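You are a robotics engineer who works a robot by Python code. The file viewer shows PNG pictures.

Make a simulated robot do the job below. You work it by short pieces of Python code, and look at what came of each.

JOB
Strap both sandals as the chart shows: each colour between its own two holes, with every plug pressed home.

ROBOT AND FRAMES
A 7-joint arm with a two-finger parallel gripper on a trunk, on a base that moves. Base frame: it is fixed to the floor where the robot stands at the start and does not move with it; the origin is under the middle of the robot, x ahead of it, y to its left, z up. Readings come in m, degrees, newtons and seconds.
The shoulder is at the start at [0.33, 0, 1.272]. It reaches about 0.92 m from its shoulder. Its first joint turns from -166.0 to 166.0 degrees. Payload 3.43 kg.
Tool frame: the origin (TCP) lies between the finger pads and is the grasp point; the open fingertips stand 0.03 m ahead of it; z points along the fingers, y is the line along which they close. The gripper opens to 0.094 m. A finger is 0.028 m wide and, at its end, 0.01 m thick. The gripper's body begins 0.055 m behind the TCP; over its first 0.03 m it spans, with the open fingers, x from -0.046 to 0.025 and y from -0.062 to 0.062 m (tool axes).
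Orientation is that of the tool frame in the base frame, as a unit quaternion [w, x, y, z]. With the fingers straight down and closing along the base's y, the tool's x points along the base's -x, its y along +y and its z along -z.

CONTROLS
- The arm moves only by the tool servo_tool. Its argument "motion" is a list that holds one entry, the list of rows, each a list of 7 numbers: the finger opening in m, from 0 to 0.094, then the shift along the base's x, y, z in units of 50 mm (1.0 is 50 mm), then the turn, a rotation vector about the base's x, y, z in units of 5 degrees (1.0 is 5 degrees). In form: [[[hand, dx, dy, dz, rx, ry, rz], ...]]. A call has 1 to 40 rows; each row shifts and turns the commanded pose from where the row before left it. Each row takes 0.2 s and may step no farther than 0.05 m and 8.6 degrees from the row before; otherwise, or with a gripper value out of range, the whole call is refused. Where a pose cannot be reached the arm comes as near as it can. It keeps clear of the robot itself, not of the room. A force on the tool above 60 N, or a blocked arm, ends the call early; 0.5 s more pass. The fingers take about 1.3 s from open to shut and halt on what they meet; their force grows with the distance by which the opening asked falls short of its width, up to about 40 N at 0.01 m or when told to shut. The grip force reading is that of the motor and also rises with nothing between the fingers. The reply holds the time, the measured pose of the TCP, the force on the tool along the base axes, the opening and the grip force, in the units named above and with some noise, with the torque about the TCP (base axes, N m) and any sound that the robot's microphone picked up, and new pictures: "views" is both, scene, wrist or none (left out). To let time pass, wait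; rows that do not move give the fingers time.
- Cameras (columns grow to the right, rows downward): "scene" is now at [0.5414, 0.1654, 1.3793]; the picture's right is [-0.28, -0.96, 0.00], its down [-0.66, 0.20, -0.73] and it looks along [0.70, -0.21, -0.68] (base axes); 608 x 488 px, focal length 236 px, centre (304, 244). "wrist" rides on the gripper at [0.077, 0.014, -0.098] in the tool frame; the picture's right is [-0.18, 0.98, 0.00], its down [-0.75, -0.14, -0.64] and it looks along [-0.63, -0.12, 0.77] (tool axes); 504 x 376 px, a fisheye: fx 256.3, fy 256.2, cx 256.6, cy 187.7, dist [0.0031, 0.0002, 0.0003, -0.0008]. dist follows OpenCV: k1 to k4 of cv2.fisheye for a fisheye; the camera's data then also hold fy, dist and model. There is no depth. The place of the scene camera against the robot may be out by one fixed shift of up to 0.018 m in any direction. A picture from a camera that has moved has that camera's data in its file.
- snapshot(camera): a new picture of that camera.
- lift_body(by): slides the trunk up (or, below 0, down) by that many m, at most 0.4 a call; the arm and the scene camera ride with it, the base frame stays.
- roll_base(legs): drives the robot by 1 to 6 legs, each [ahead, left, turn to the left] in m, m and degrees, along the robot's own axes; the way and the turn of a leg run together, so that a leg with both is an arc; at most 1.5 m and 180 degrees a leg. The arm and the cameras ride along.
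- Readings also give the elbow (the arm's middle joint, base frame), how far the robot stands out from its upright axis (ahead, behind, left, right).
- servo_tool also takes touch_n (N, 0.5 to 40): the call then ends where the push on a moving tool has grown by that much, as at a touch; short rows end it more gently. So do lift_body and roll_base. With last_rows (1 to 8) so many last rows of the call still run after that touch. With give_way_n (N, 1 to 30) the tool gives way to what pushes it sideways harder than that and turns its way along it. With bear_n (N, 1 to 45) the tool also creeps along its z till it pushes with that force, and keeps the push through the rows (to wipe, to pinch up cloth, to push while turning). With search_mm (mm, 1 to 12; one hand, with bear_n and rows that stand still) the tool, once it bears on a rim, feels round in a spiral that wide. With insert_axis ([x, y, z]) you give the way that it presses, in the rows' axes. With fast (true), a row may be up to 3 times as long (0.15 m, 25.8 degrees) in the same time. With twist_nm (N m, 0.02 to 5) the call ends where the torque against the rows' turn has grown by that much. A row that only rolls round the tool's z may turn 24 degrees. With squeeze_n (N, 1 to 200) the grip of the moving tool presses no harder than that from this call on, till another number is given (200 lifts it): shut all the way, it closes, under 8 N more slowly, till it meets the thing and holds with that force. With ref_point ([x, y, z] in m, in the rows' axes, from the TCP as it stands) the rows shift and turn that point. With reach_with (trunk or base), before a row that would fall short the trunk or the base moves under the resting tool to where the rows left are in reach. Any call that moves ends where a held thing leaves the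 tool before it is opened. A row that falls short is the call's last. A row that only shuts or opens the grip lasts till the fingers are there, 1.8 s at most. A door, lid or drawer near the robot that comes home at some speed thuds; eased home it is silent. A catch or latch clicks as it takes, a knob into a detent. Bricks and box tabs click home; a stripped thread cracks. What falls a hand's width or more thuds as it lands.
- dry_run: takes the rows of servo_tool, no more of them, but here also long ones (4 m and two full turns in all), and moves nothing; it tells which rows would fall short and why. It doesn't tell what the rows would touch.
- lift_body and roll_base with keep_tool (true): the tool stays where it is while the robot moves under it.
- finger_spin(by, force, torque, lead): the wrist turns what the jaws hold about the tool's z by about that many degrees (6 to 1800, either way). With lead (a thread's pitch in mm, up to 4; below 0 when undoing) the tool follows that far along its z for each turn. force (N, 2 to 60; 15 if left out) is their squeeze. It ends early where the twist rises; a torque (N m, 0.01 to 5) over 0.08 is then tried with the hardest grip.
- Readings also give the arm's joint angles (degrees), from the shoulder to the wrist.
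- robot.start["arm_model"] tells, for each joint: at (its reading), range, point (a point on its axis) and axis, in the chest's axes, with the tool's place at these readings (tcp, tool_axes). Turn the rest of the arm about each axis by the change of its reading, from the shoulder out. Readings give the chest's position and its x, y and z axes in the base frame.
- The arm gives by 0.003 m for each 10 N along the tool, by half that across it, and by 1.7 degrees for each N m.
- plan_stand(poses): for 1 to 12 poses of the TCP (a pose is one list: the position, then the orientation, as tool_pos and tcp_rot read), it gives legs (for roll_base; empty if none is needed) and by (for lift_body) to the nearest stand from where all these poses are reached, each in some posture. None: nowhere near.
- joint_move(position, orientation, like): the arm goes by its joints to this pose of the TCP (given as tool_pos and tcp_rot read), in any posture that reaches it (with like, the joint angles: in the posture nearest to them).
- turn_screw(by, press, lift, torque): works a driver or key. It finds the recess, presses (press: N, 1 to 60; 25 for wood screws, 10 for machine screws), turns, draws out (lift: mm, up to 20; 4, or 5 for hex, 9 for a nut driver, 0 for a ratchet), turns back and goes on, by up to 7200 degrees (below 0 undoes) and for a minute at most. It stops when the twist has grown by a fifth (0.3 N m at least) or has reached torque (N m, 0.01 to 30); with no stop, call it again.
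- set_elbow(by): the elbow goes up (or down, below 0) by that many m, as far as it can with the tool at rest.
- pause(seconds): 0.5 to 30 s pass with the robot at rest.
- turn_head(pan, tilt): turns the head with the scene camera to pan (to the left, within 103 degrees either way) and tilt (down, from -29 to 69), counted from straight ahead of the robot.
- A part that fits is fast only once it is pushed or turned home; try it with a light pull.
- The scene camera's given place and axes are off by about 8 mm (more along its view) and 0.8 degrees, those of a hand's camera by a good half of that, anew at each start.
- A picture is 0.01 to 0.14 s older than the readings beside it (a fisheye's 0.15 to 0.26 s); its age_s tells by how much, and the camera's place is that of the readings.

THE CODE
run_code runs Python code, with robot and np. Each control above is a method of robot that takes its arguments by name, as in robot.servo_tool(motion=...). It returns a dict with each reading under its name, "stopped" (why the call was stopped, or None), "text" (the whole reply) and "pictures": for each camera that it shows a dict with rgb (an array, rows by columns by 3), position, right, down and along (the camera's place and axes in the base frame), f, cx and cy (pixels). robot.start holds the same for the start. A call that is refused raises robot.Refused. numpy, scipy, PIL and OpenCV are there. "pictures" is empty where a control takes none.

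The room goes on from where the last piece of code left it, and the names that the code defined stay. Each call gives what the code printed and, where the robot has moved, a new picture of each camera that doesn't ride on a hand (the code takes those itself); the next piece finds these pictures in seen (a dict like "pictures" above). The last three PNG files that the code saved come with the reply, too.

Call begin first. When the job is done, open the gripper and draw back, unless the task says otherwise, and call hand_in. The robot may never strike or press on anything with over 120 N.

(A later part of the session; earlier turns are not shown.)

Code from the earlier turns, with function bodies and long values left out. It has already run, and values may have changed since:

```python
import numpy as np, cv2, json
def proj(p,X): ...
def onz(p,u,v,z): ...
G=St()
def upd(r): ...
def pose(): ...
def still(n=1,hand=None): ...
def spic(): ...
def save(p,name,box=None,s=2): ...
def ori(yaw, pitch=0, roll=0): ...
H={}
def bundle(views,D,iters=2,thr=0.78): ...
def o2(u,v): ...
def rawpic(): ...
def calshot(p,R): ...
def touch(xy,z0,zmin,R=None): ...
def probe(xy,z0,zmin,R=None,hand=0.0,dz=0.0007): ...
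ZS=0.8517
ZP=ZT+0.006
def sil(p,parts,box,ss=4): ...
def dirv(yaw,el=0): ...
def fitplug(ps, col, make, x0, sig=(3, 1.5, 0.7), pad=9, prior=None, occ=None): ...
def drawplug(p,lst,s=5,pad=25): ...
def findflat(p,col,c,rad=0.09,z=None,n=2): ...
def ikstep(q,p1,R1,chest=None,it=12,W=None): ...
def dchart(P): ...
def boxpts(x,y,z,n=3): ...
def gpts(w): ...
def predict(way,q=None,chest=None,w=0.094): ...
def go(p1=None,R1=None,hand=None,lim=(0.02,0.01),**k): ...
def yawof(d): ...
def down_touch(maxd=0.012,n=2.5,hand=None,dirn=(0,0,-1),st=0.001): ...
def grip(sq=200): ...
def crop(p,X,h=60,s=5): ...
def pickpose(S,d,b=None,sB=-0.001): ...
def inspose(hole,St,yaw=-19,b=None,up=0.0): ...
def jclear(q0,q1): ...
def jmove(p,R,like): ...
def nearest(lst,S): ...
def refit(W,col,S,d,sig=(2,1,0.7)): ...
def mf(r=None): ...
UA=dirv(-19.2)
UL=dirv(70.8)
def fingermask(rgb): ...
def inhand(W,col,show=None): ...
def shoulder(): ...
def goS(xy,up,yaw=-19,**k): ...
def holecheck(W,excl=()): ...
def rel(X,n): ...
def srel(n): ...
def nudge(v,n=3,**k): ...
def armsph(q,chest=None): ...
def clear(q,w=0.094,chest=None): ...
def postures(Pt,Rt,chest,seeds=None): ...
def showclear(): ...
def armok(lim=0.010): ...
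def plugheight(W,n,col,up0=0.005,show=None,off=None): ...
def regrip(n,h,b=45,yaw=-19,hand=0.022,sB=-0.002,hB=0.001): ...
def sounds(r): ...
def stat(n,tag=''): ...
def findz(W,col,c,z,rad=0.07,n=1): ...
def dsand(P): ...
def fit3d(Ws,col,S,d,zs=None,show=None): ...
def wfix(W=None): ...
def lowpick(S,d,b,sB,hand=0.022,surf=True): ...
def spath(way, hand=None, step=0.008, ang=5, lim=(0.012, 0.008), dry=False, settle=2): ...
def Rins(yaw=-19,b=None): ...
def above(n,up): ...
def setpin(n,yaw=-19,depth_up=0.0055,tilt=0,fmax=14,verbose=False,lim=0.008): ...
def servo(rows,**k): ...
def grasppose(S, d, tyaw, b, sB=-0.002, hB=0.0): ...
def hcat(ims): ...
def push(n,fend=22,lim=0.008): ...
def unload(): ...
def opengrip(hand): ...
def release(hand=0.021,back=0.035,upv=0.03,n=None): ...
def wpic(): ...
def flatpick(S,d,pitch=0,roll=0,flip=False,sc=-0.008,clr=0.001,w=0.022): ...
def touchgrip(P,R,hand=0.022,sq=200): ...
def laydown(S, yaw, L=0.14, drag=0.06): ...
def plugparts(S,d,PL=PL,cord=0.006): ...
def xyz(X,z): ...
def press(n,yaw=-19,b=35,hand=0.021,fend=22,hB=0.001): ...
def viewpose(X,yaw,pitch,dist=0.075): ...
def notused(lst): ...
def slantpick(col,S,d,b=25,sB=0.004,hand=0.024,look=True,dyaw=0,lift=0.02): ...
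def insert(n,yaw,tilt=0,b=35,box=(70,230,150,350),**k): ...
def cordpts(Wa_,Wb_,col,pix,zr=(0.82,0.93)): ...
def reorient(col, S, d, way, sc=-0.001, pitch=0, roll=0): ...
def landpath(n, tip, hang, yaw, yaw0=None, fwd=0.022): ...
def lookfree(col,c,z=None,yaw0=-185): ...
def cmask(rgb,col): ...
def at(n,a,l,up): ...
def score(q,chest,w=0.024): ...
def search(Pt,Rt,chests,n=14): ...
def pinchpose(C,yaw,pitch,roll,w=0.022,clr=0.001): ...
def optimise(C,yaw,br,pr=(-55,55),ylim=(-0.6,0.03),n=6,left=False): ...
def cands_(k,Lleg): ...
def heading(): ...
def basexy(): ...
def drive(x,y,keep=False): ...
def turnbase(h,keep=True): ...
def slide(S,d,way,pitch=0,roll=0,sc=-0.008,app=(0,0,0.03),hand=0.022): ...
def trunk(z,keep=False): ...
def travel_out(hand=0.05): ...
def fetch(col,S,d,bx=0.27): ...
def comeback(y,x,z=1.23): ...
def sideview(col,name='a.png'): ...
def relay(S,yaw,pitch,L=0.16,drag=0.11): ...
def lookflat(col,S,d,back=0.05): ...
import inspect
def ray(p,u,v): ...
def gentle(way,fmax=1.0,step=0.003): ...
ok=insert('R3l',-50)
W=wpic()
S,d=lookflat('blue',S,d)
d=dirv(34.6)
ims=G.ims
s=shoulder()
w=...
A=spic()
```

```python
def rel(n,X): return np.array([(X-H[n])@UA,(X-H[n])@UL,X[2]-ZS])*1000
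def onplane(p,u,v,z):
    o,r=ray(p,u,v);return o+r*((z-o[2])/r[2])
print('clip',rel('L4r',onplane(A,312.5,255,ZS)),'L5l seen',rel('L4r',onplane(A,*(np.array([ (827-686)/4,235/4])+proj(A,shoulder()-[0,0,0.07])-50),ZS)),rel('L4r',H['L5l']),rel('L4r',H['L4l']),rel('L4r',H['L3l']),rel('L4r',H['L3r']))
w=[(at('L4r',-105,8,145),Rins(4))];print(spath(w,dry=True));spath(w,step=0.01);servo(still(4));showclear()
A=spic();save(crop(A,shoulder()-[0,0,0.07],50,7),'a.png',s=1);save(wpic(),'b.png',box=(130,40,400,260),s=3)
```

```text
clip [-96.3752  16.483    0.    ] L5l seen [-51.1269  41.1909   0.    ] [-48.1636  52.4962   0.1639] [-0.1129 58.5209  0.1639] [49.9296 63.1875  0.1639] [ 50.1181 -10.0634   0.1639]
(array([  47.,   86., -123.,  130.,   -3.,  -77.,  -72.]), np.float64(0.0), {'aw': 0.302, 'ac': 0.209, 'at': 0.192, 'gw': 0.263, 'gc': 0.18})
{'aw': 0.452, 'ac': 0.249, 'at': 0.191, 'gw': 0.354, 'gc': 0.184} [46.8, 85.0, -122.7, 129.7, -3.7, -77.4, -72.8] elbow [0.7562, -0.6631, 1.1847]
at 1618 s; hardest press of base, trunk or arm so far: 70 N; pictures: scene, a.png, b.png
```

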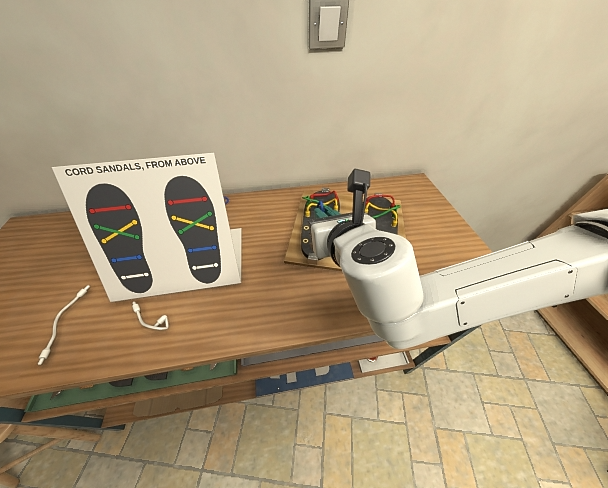

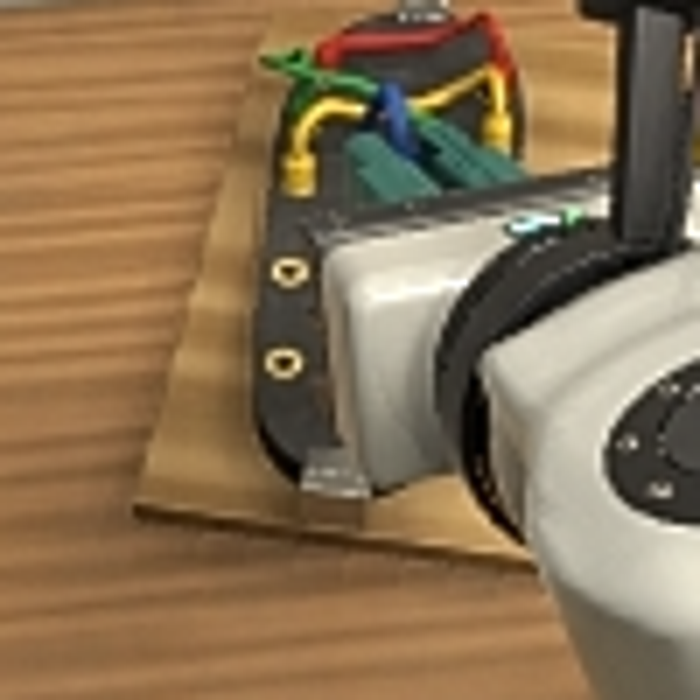

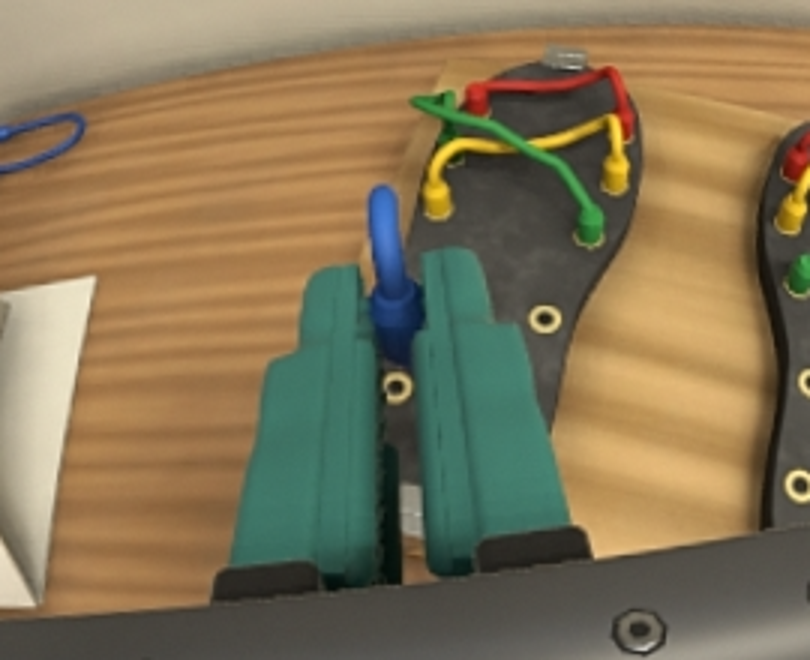

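```python
def jpath(n,hd=4,hang=117,sg=1):
    R=Rins(hd)
    return [(at(n,-102,sg*9,hang+14),R),(at(n,-90,sg*13,hang),R),(at(n,-57,sg*25,hang-28),R),(at(n,-20,sg*41,hang-64),R),(at(n,2,sg*30,35),R),(at(n,0,0,26),R)]
w=jpath('L4r');print(spath(w,dry=True));spath(w,step=0.006);showclear();stat('L4r')
A=spic();save(crop(A,shoulder()-[0.02,0,0.02],40,8),'a.png',s=1);save(wpic(),'b.png',box=(100,40,400,280),s=3)
```

```text
(array([  45.,   76., -127.,  100.,  -14.,  -55.,  -67.]), np.float64(0.0001), {'aw': 0.342, 'ac': 0.172, 'at': 0.067, 'gw': 0.244, 'gc': 0.142})
{'aw': 0.355, 'ac': 0.211, 'at': 0.067, 'gw': 0.258, 'gc': 0.186} [45.6, 75.2, -126.8, 99.7, -13.7, -54.1, -68.2] elbow [0.7485, -0.6467, 1.1218]
Traceback (most recent call last):
  File "code155", line 4, in <module>
    w=jpath('L4r');print(spath(w,dry=True));spath(w,step=0.006);showclear();stat('L4r')
                                                                            ~~~~^^^^^^^
  File "code46", line 5, in stat
    r=G.last;print(tag,'S',srel(n).round(1),'F',mf(),'w',r['gripper_width'],(r['stopped'] or '')[:70],sounds(r) or '',[l for l in r['text'].split('\n') if 'click' in l] or '')
                           ~~~~^^^
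  File "code37", line 3, in srel
    v=rel(shoulder(),n);return v
  File "code154", line 1, in rel
    def rel(n,X): return np.array([(X-H[n])@UA,(X-H[n])@UL,X[2]-ZS])*1000
                                      ~^^^
TypeError: unhashable type: 'numpy.ndarray'
at 1626 s; hardest press of base, trunk or arm so far: 70 N; pictures: scene
```

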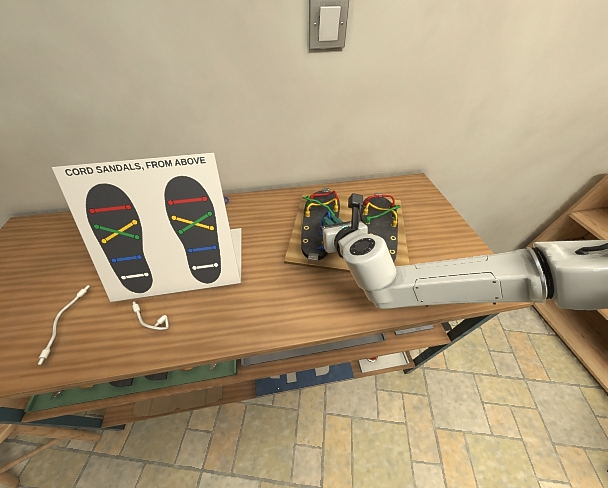

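```python
def rel(X,n): return np.array([(X-H[n])@UA,(X-H[n])@UL,X[2]-ZS])*1000
import types
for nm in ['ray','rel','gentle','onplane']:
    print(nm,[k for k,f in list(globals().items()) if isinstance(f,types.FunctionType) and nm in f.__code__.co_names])
stat('L4r')
A=spic();save(crop(A,shoulder()-[0.02,0,0.02],40,8),'a.png',s=1);save(wpic(),'b.png',box=(100,40,400,280),s=3)
```

```text
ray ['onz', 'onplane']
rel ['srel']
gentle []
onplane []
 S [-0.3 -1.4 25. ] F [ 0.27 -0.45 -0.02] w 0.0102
at 1627 s; hardest press of base, trunk or arm so far: 70 N; pictures: scene, a.png, b.png
```

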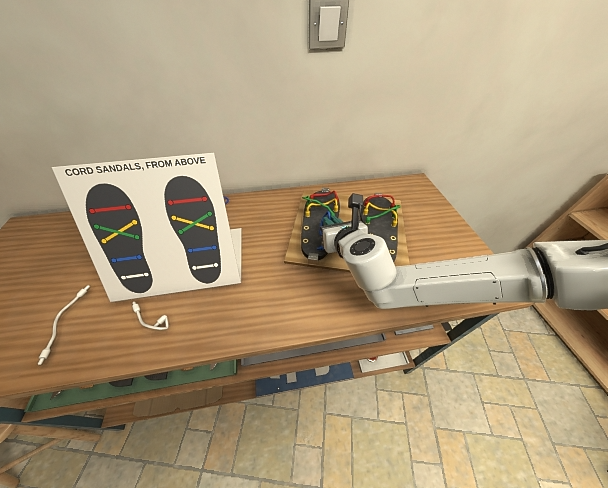

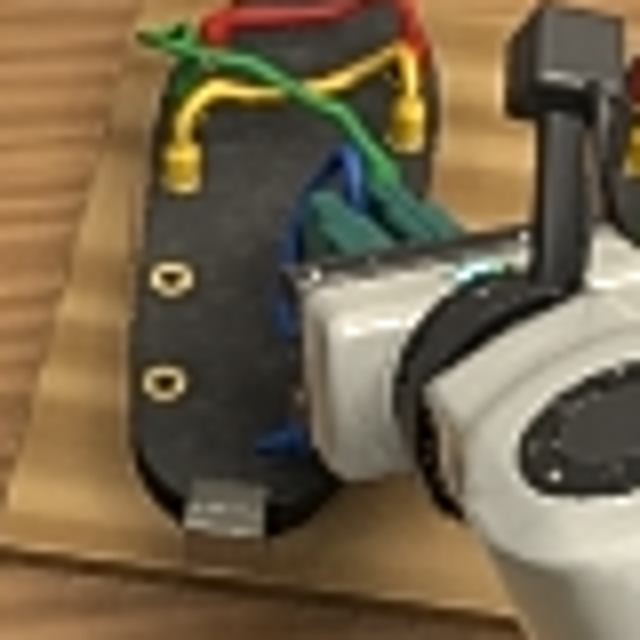

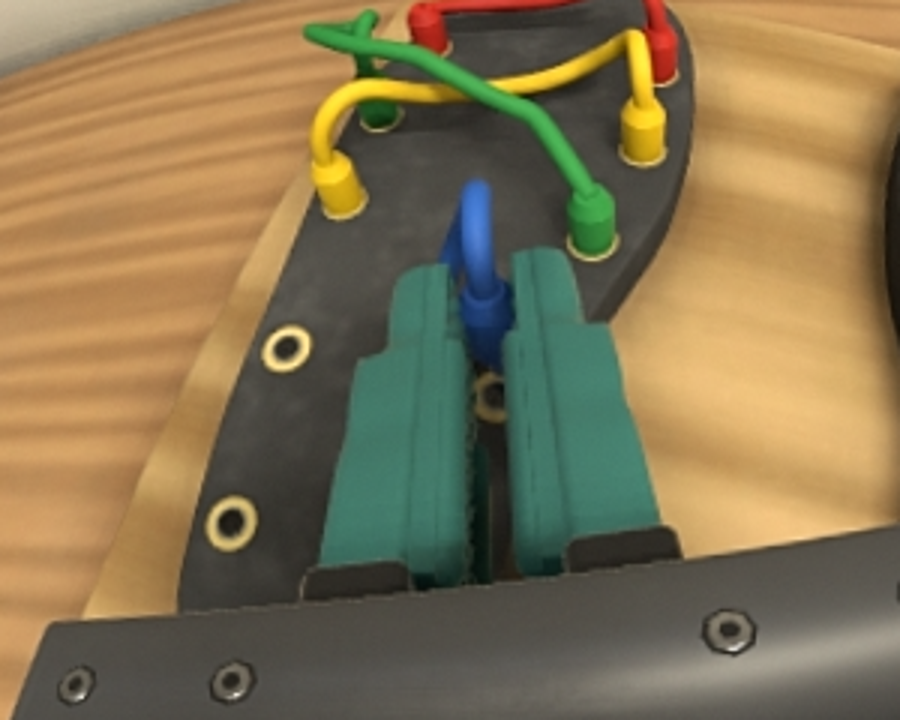

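```python
R=Rins(8)
w=[(at('L4r',-15,10,60),R),(at('L4r',-50,20,125),R),(at('L4r',-55,25,150),R),(at('L4r',-95,100,150),R)]
print(spath(w,dry=True));spath(w,step=0.008);servo(still(5));showclear()
A=spic();save(crop(A,shoulder()-[0,0,0.07],50,7),'a.png',s=1);save(wpic(),'b.png',box=(130,40,400,260),s=3)
```

```text
(array([  34.,   86., -119.,  120.,    3.,  -74.,  -72.]), np.float64(0.0001), {'aw': 0.356, 'ac': 0.177, 'at': 0.074, 'gw': 0.259, 'gc': 0.096})
{'aw': 0.41, 'ac': 0.177, 'at': 0.19, 'gw': 0.312, 'gc': 0.095} [34.3, 85.5, -118.3, 119.9, 2.5, -74.4, -72.8] elbow [0.8033, -0.5951, 1.1909]
at 1635 s; hardest press of base, trunk or arm so far: 70 N; pictures: scene, a.png, b.png
```

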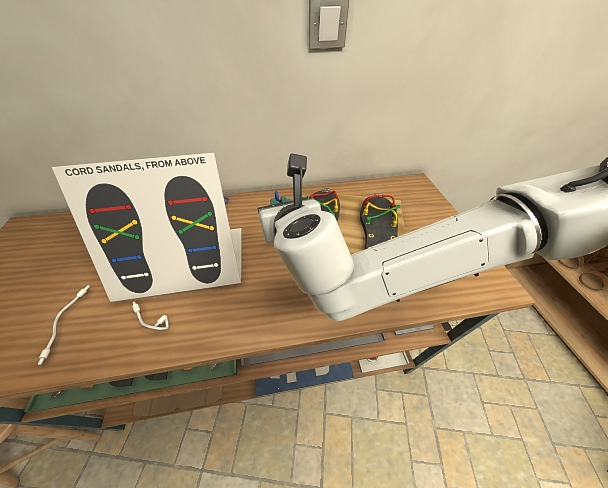

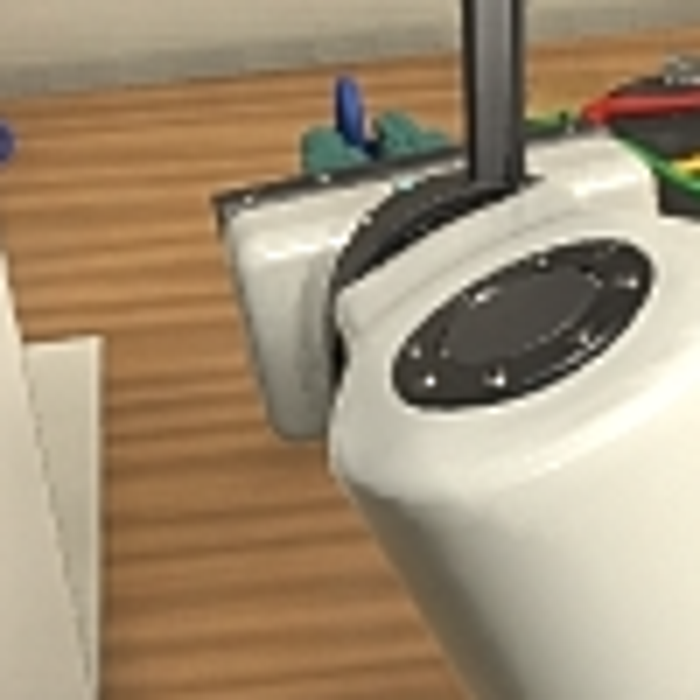

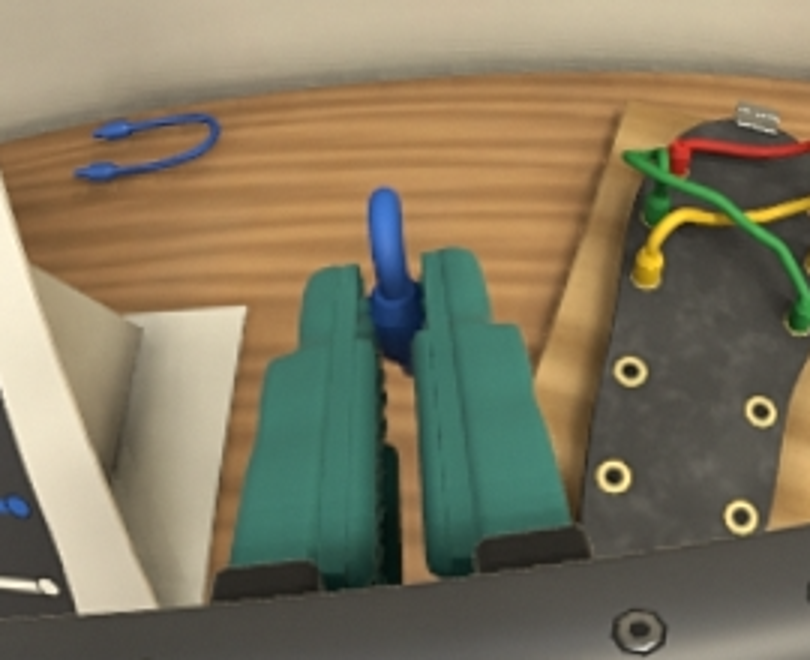

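```python
w=[(at('L4r',-110,60,170),Rins(55))]
print(spath(w,dry=True));spath(w,step=0.008);servo(still(5));showclear()
A=spic();S=shoulder();f=dirv(55)
im=A['rgb'].copy();big=cv2.resize(im,None,fx=7,fy=7,interpolation=cv2.INTER_CUBIC)
for X in [S,S+0.022*f,S+0.022*f-[0,0,0.117],S+0.022*f-[0,0,0.06]]:
    u=(proj(A,X)+0.5)*7;cv2.circle(big,(int(u[0]),int(u[1])),4,(255,0,255),-1)
c=((proj(A,S-[0,0,0.05])+0.5)*7).astype(int);save(big[c[1]-330:c[1]+330,c[0]-330:c[0]+330],'a.png',s=1)
```

```text
(array([  55.,   90., -117.,  111.,  -11.,   -2.,  -87.]), np.float64(0.0), {'aw': 0.382, 'ac': 0.186, 'at': 0.18, 'gw': 0.313, 'gc': 0.099})
{'aw': 0.382, 'ac': 0.255, 'at': 0.181, 'gw': 0.331, 'gc': 0.149} [55.6, 90.3, -117.2, 110.9, -11.4, -2.8, -87.5] elbow [0.7203, -0.7009, 1.2237]
at 1639 s; hardest press of base, trunk or arm so far: 70 N; pictures: scene, a.png
```

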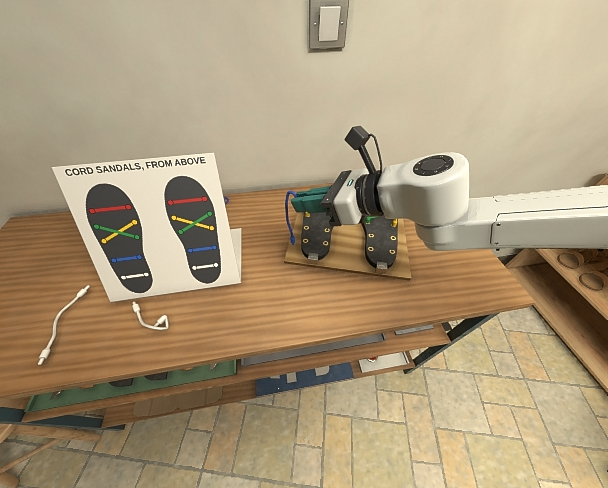

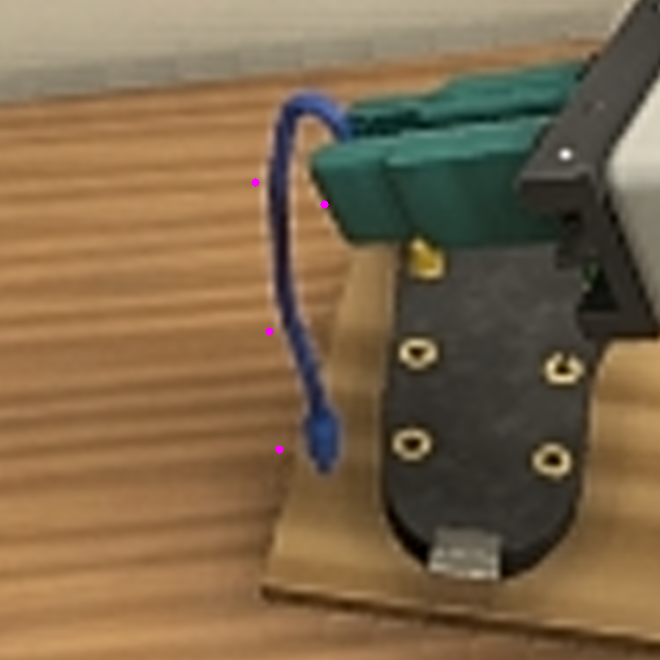

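```python
R=Rins(8)
w=[(at('L4r',-96,108,135),R),(at('L4r',-80,92,100),R),(at('L4r',-56,64,74),R),(at('L4r',3,-4,28),R),(at('L4r',0,0,26),R)]
print(spath(w,dry=True));spath(w[:1],step=0.008);servo(still(3));spath(w[1:],step=0.006);showclear();stat('L4r')
A=spic();save(crop(A,shoulder()-[0.02,-0.02,0.02],40,8),'a.png',s=1);save(wpic(),'b.png',box=(60,40,400,290),s=3)
```

```text
(array([  46.,   77., -128.,   99.,  -16.,  -49.,  -66.]), np.float64(0.0001), {'aw': 0.351, 'ac': 0.158, 'at': 0.068, 'gw': 0.254, 'gc': 0.085})
{'aw': 0.351, 'ac': 0.218, 'at': 0.068, 'gw': 0.253, 'gc': 0.191} [46.8, 76.1, -127.1, 98.6, -16.6, -48.3, -67.5] elbow [0.7433, -0.6522, 1.1263]
 S [ 2.5 -1.9 26.4] F [-0.09  0.06 -0.26] w 0.0102
at 1650 s; hardest press of base, trunk or arm so far: 70 N; pictures: scene, a.png, b.png
```

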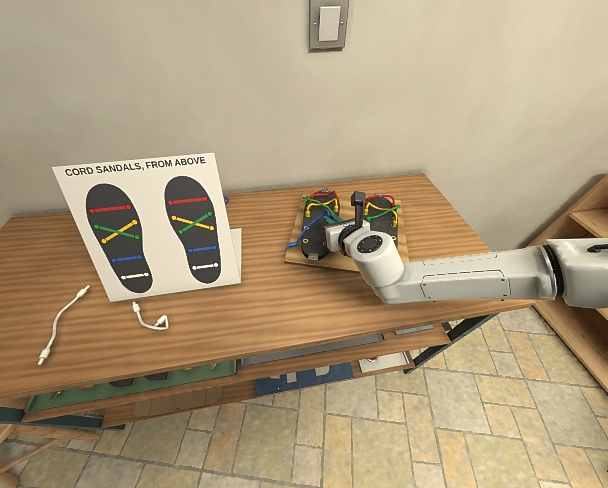

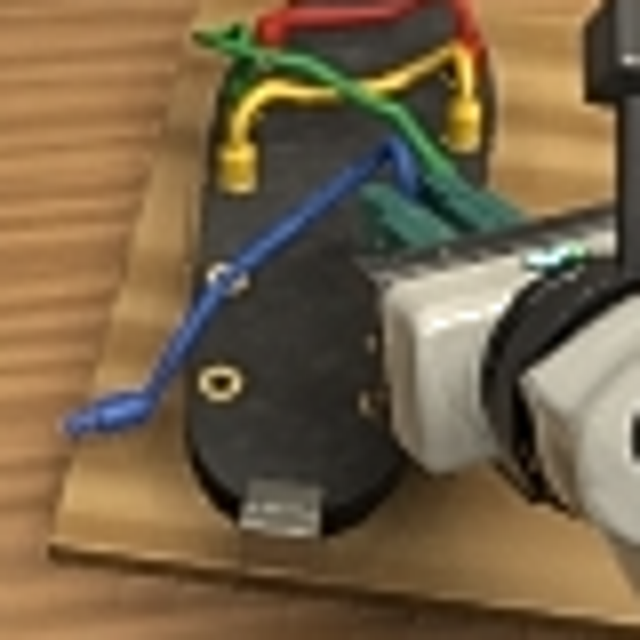

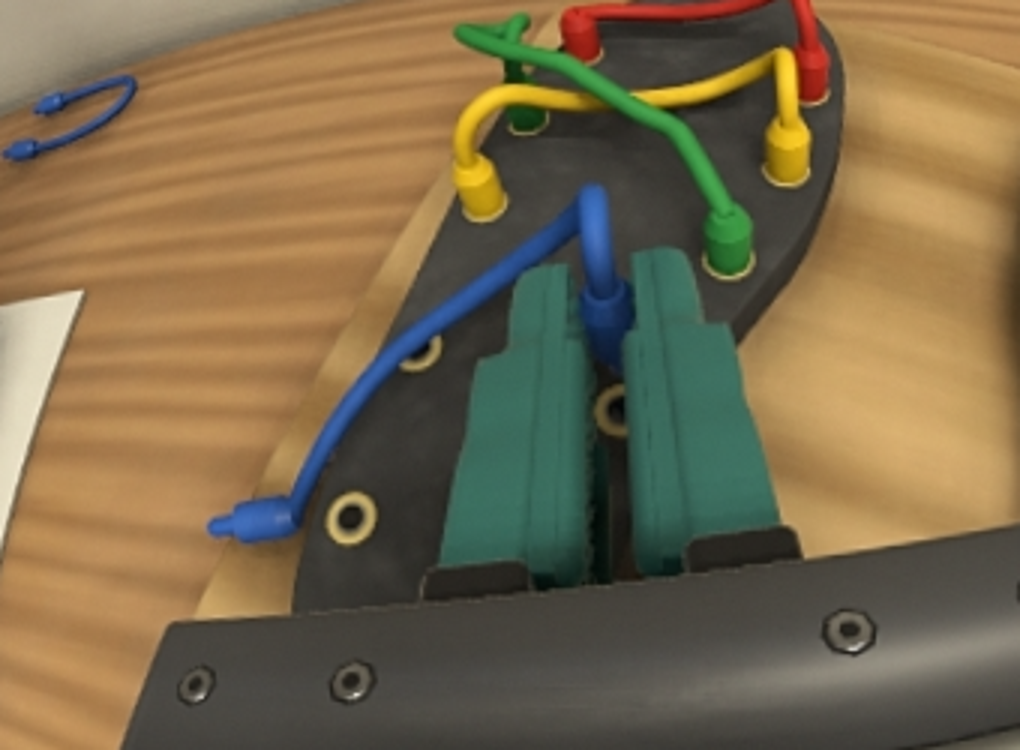

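```python
ok=insert('L4r',8);print(ok)
W=wpic();save(W,'b.png',box=(60,40,400,290),s=3)
```

```text
rings 3 [-0.9341  0.2141  0.    ] [0.1079 0.3379 0.    ]
12.4/-0 12.4/-0 10.2/0 9.5/2 8.1/3 7.5/5 5.7/5 5.3/6
set S [-1.9  1.   5.3] F [0.42 1.46 6.02] w 0.0102   
{'aw': 0.355, 'ac': 0.214, 'at': 0.045, 'gw': 0.257, 'gc': 0.188} [46.5, 73.0, -127.7, 95.8, -19.8, -48.2, -66.3] elbow [0.7413, -0.6453, 1.1073]
5.3/4 5.3/6 4.9/7 3.7/9 2.9/11 0.6/9 -0.5/10 SNAP -0.5/14 -0.5/16 -0.6/17 -0.7/21 -0.6/24
pressed S [ 1.7  0.5 -0.6] F [-1.61 -0.28 23.99] w 0.0097   
snap True
opened S [ 1.9  0.6 -0.9] F [ 0.   -0.12 -0.14] w 0.0207   
True
at 1683 s; hardest press of base, trunk or arm so far: 70 N; pictures: scene, a.png, b.png
```

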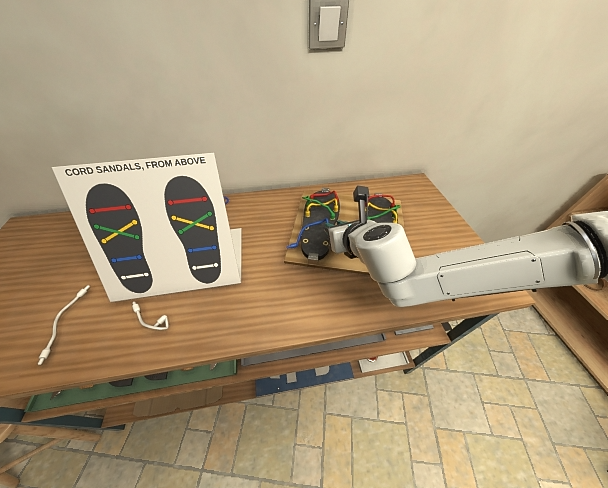

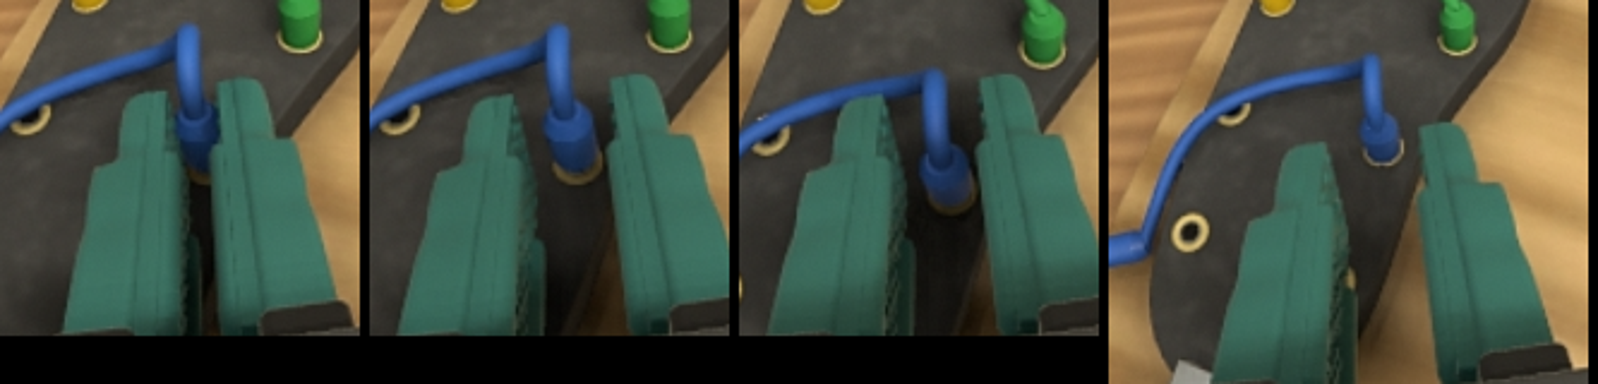

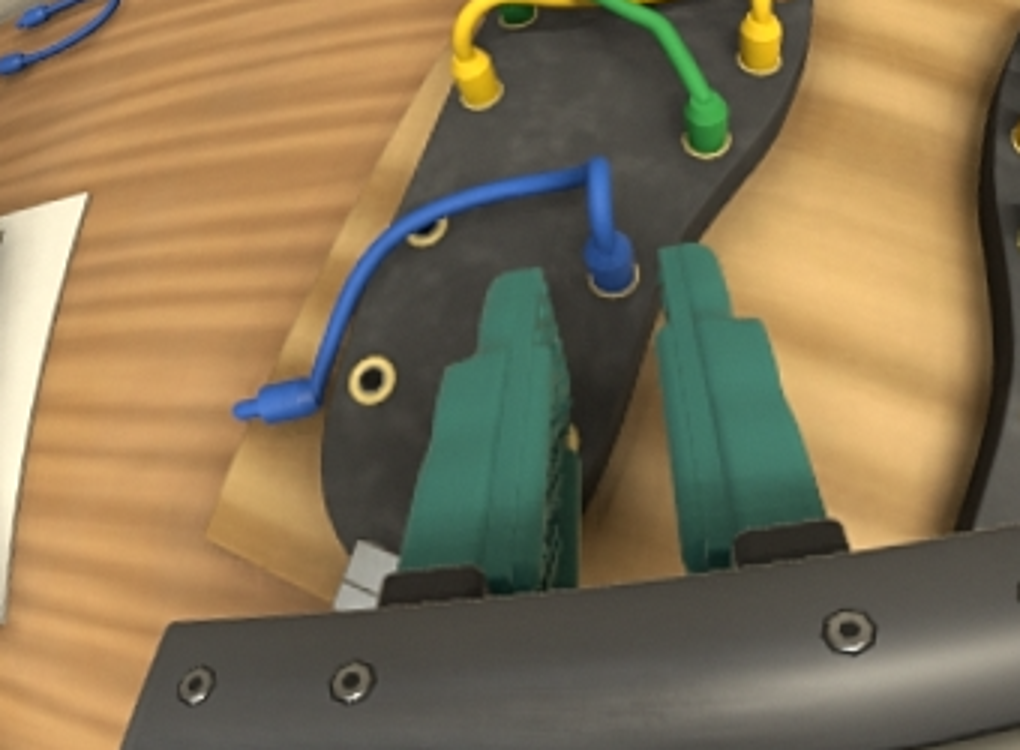

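```python
c=onplane(A,*(np.array([100/8,413/8])+proj(A,at('L4r',2.5,-1.9,26.4)-[0.02,-0.02,0.02])-40),0.838);print(rel(c,'L4r'))
S,d=lookfree('blue',at('L4r',-55,105,0)[:2],z=0.838,yaw0=-215)
print(S,rel(S,'L4r'),yawof(d),np.degrees(np.arcsin(d[2])),G.W2['off']);showclear()
```

```text
[-59.4192  80.2522 -13.7   ]
rings 3 [1.0131 0.4576 0.    ] [0.1067 0.1355 0.    ]
blue [ 1.0956 -0.2614  0.838 ] yaw 101.3 sc 0.65 e 0.049
blue [ 1.1007 -0.2764  0.838 ] yaw -66.8 sc 0.48 e 0.162
rings 2 [ 1.1719 -0.3559  0.    ] [0.008 0.039 0.   ]
blue S [ 1.0954 -0.2609  0.8396] yaw 102.1 el 0.3 e 0.064 z-ZS -12.1
[ 1.0954 -0.2609  0.8396] [-63.9213  89.9546 -12.0859] 102.09856072928386 0.3473626804119872 [ 0.0012 -0.0004  0.    ]
{'aw': 0.236, 'ac': 0.076, 'at': 0.156, 'gw': 0.236, 'gc': 0.068} [14.8, 74.7, -85.1, 73.2, 68.7, -95.8, -43.4] elbow [0.8396, -0.4696, 1.1346]
at 1690 s; hardest press of base, trunk or arm so far: 70 N; pictures: scene, b.png, c.png
```

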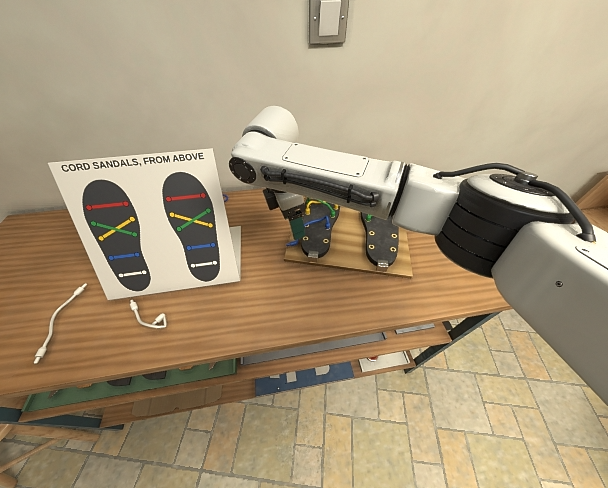

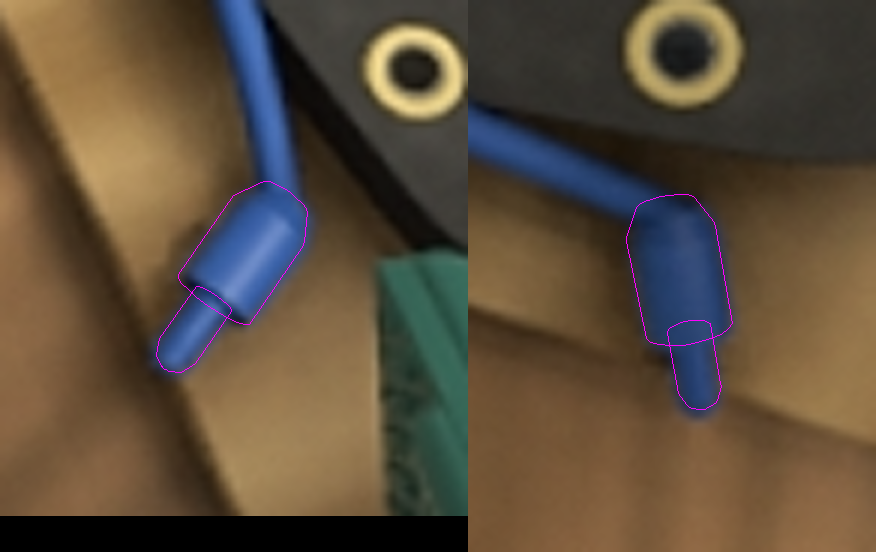

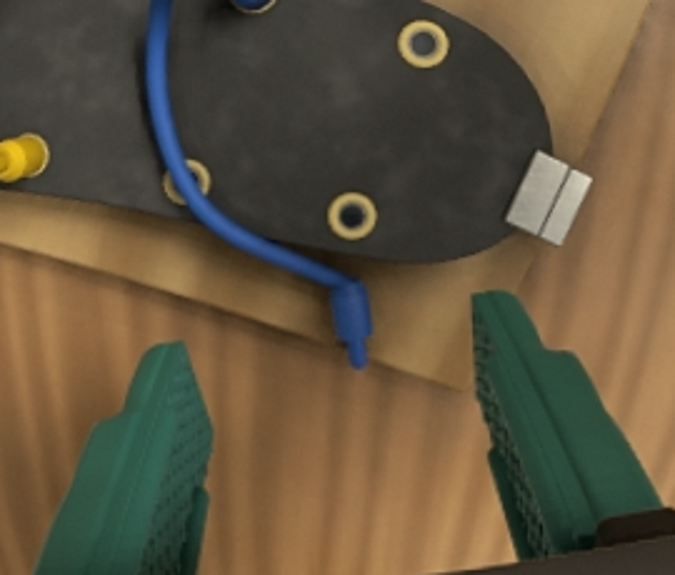

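```python
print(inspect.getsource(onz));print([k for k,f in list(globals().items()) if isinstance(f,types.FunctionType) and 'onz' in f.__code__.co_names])
def topview(W,c,z,half=0.05,res=0.000125):
    g=np.arange(-half,half,res);B_,A_=np.meshgrid(-g,-g)
    X=np.array([c[0],c[1],z])+A_[...,None]*UA+B_[...,None]*UL
    uv=proj(W,X).astype(np.float32);im=cv2.remap(W['rgb'],uv[...,0],uv[...,1],cv2.INTER_CUBIC)
    px=lambda Y:(int((half-(Y-np.r_[c[:2],Y[2]])@UL)/res),int((half-(Y-np.r_[c[:2],Y[2]])@UA)/res))
    return im,px
def fingersec(P,R,hand,z):
    # outline of both fingers cut at height z
    out=[]
    for sg in (1,-1):
        pts=[]
        for x in (-0.014,0.014):
            for y in (hand/2,hand/2+0.011):
                a=P+R.apply([x,sg*y,0.03]);u=-R.apply([0,0,1.]);t=max(0,(z-a[2])/u[2]);pts.append(a+u*t)
        out.append([pts[i] for i in (0,1,3,2)])
    return out
im,px=topview(G.W2,S,ZS)
P,R=pickpose(S,d,27,0.0045)
for poly in fingersec(P,R,0.022,ZS): cv2.polylines(im,[np.array([px(p) for p in poly])],True,(255,0,255),1)
cv2.line(im,px(S-0.018*d),px(S+0.012*d),(0,255,255),1)
save(im,'a.png',s=1)
```

```text
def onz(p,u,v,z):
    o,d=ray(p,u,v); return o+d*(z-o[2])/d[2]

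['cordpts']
at 1690 s; hardest press of base, trunk or arm so far: 70 N; pictures: a.png
```

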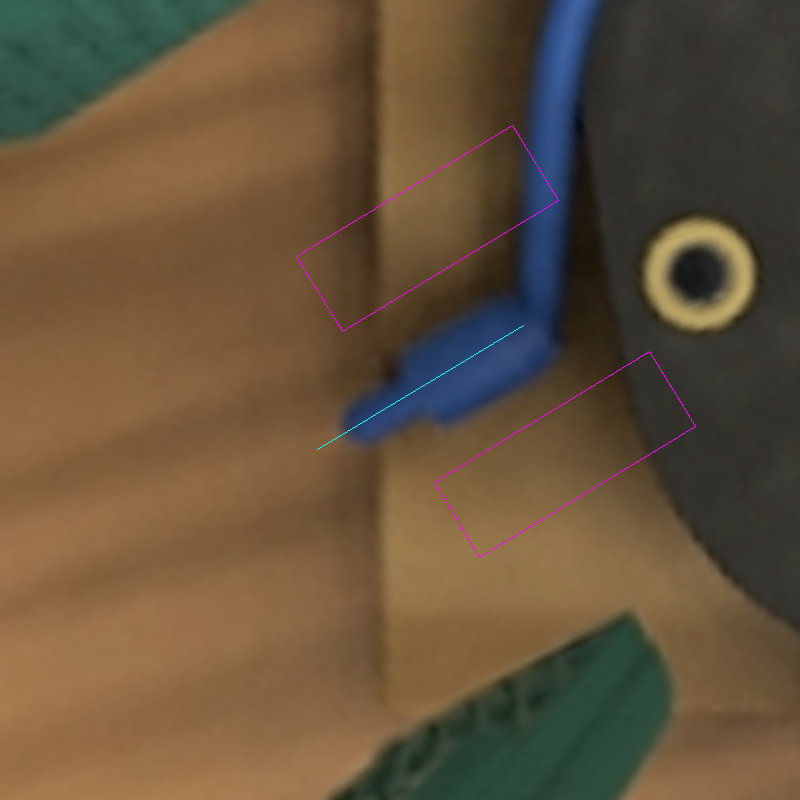

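```python
Sb=S+G.W2['off'];Sb[2]=0.839;db=dirv(yawof(d))
P,R,t=flatpick(Sb,db,0,0,sc=-0.001);print(P,t,R.as_matrix())
im,px=topview(G.W2,S,ZS)
for poly in fingersec(P-G.W2['off'],R,0.022,ZS): cv2.polylines(im,[np.array([px(p) for p in poly])],True,(255,0,255),1)
cv2.line(im,px(S-0.018*d),px(S+0.012*d),(0,255,255),1)
save(im,'a.png',s=1)
```

```text
[ 1.0955 -0.2626  0.864 ] 0.005000000000000004 [[ 0.2096 -0.9778  0.    ]
 [-0.9778 -0.2096  0.    ]
 [-0.      0.     -1.    ]]
at 1690 s; hardest press of base, trunk or arm so far: 70 N; pictures: a.png
```

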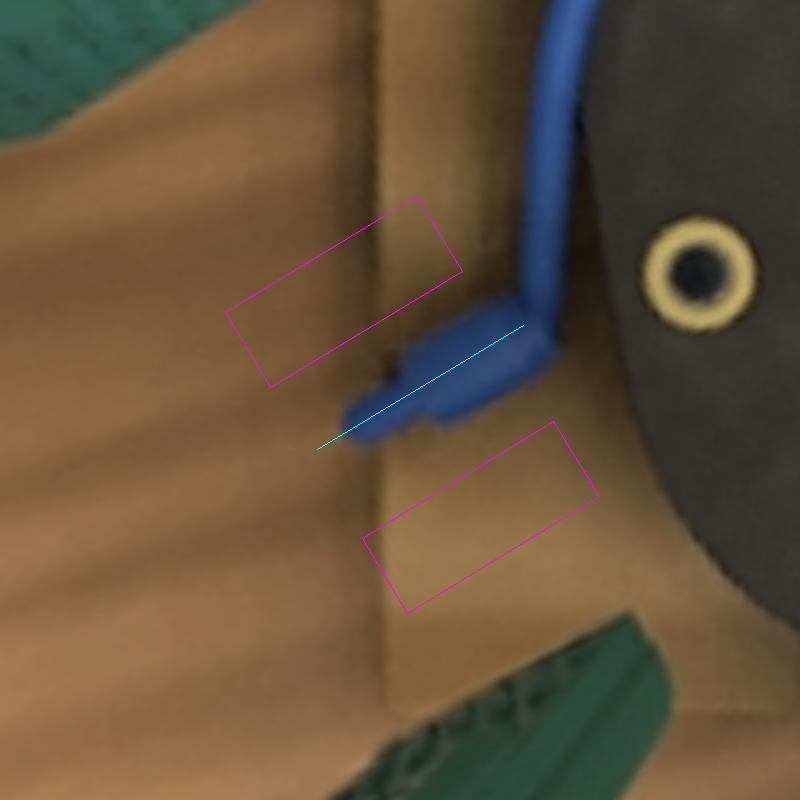

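```python
reorient('blue',Sb,db,[(at('L4r',-64,90,12),115),(at('L4r',-66,60,12),150),(at('L4r',-63,35,8),170),(at('L4r',-63,35,6),170)])
S,d=lookfree('blue',at('L4r',-63,35,0)[:2],yaw0=-200)
print(S,rel(S,'L4r'),yawof(d),np.degrees(np.arcsin(d[2])),G.W2['off']);showclear()
```

```text
touch err [ 0.908 -0.647 -0.5  ] [-1.36 -1.61  3.02]
w 0.0104
rings 5 [ 0.5172 -0.9507  0.    ] [0.0934 0.2275 0.    ]
blue [ 1.0742 -0.3099  0.8577] yaw 174.2 sc 0.78 e 0.028
blue [ 1.0917 -0.3109  0.8577] yaw -1.2 sc 0.53 e 0.119
rings 4 [0.5748 0.0457 0.    ] [0.0267 0.0514 0.    ]
blue S [ 1.0744 -0.3101  0.8585] yaw 174.6 el 1.0 e 0.027 z-ZS 6.8
[ 1.0744 -0.3101  0.8585] [-67.6266  36.6515   6.8015] 174.61702478211114 0.9901289354329909 [0.0006 0.     0.    ]
{'aw': 0.276, 'ac': 0.137, 'at': 0.17, 'gw': 0.218, 'gc': 0.118} [28.3, 79.0, -92.6, 91.3, 71.2, -84.9, -109.9] elbow [0.8185, -0.5575, 1.1592]
at 1715 s; hardest press of base, trunk or arm so far: 70 N; pictures: scene, b.png, c.png
```

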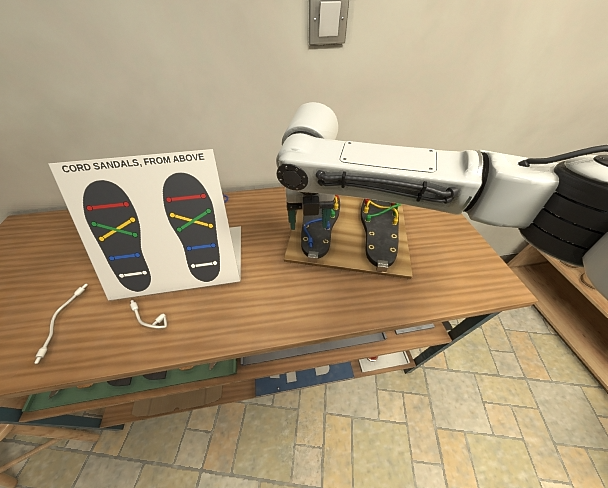

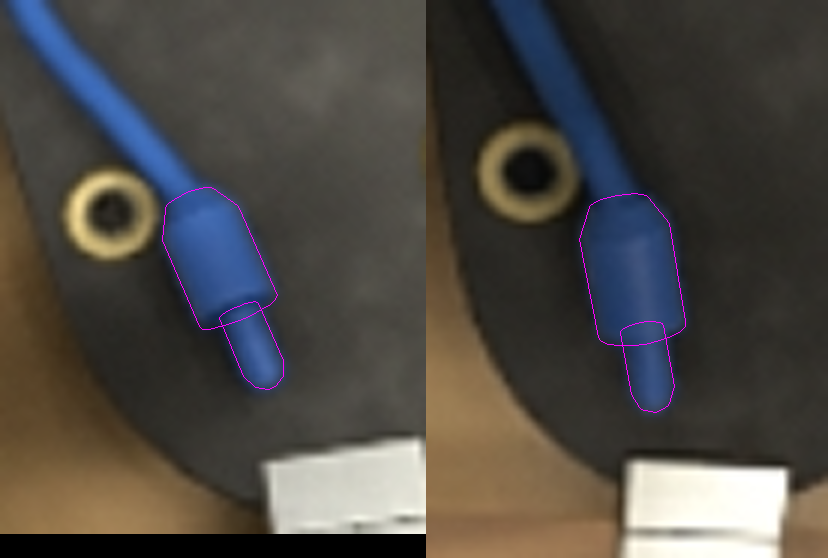

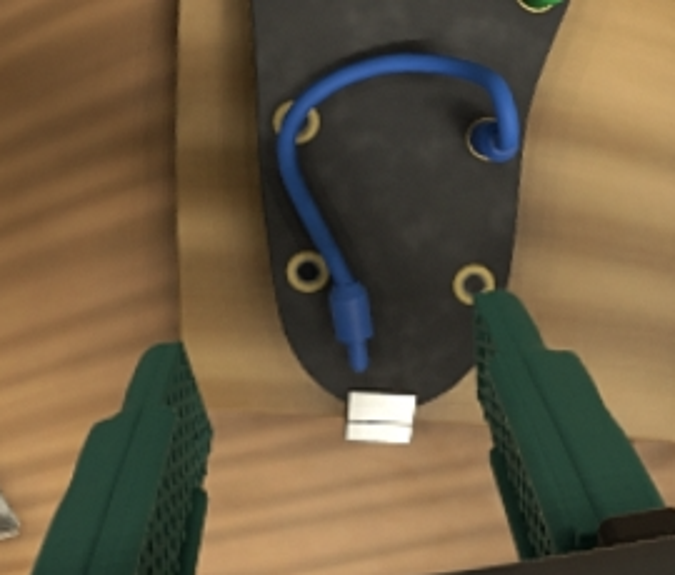

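```python
def flatS(col,S,d,z=None):
    S=S.copy();S[2]=ZS+0.006 if z is None else z;d=dirv(yawof(d));S,d=refit(G.W2,col,S,d);return S+G.W2['off'],d
S,d=flatS('blue',S,d)
drive(0.22,-0.42,keep=True)
slantpick('blue',S,d,b=25,look=False);showclear()
save(wpic(),'b.png',box=(130,0,440,280),s=2.5)
```

```text
refit [-0.0565 -0.1227  0.0916] e 0.025
base [ 0.2216 -0.4203] 0.3 None
refit [-2.728   0.0646  0.1494] e 0.035
touch: err mm [ 0.0922 -1.8541  0.4941] along -0.3 [0.85 0.66 2.51]
grip w 0.0103 along 1.6 [0.39 0.52 1.64]
St [-5.9589 -1.3    33.5739] b 25.3
{'aw': 0.15, 'ac': 0.099, 'at': 0.122, 'gw': 0.148, 'gc': 0.125} [21.7, 75.5, -87.7, 72.1, 96.5, -101.9, -122.6] elbow [0.9014, -0.5159, 1.1369]
at 1730 s; hardest press of base, trunk or arm so far: 70 N; pictures: scene, a.png, b.png
```

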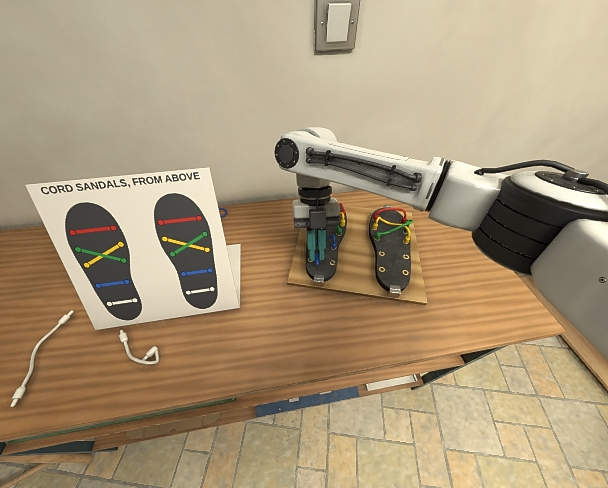

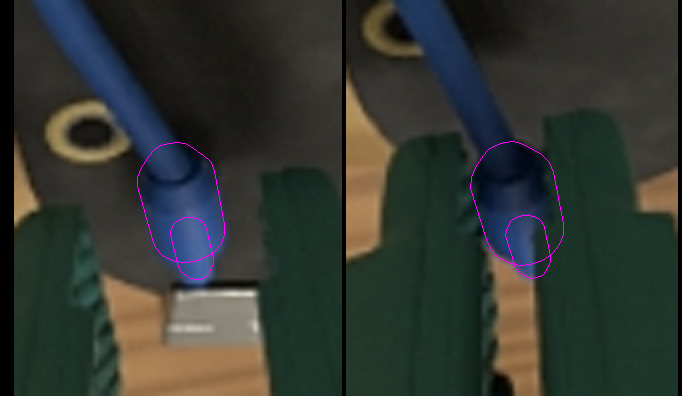

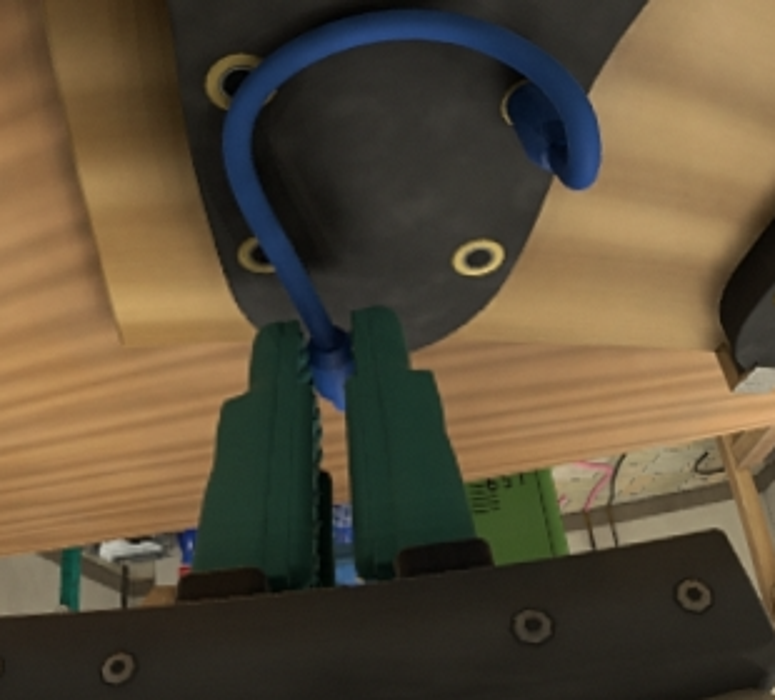

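```python
w=[(at('L4l',-45,-12,55),ori(-190,-10)),(at('L4l',-15,0,65),Rins(-22)),(at('L4l',0,0,45),Rins(-24)),(at('L4l',0,0,26),Rins(-24))]
print(spath(w,dry=True));spath(w,step=0.006);stat('L4l');showclear()
save(wpic(),'b.png',box=(130,20,450,260),s=3)
```

```text
(array([  26.,   72., -123.,  103.,    5.,  -98.,  -57.]), np.float64(0.0001), {'aw': 0.164, 'ac': 0.087, 'at': 0.067, 'gw': 0.153, 'gc': 0.075})
 S [ 0.4  0.1 24.8] F [0.04 0.36 0.21] w 0.0102   
{'aw': 0.325, 'ac': 0.086, 'at': 0.066, 'gw': 0.233, 'gc': 0.075} [26.0, 71.3, -122.6, 102.6, 4.6, -97.8, -57.3] elbow [0.8757, -0.5389, 1.0931]
at 1737 s; hardest press of base, trunk or arm so far: 70 N; pictures: scene, b.png
```

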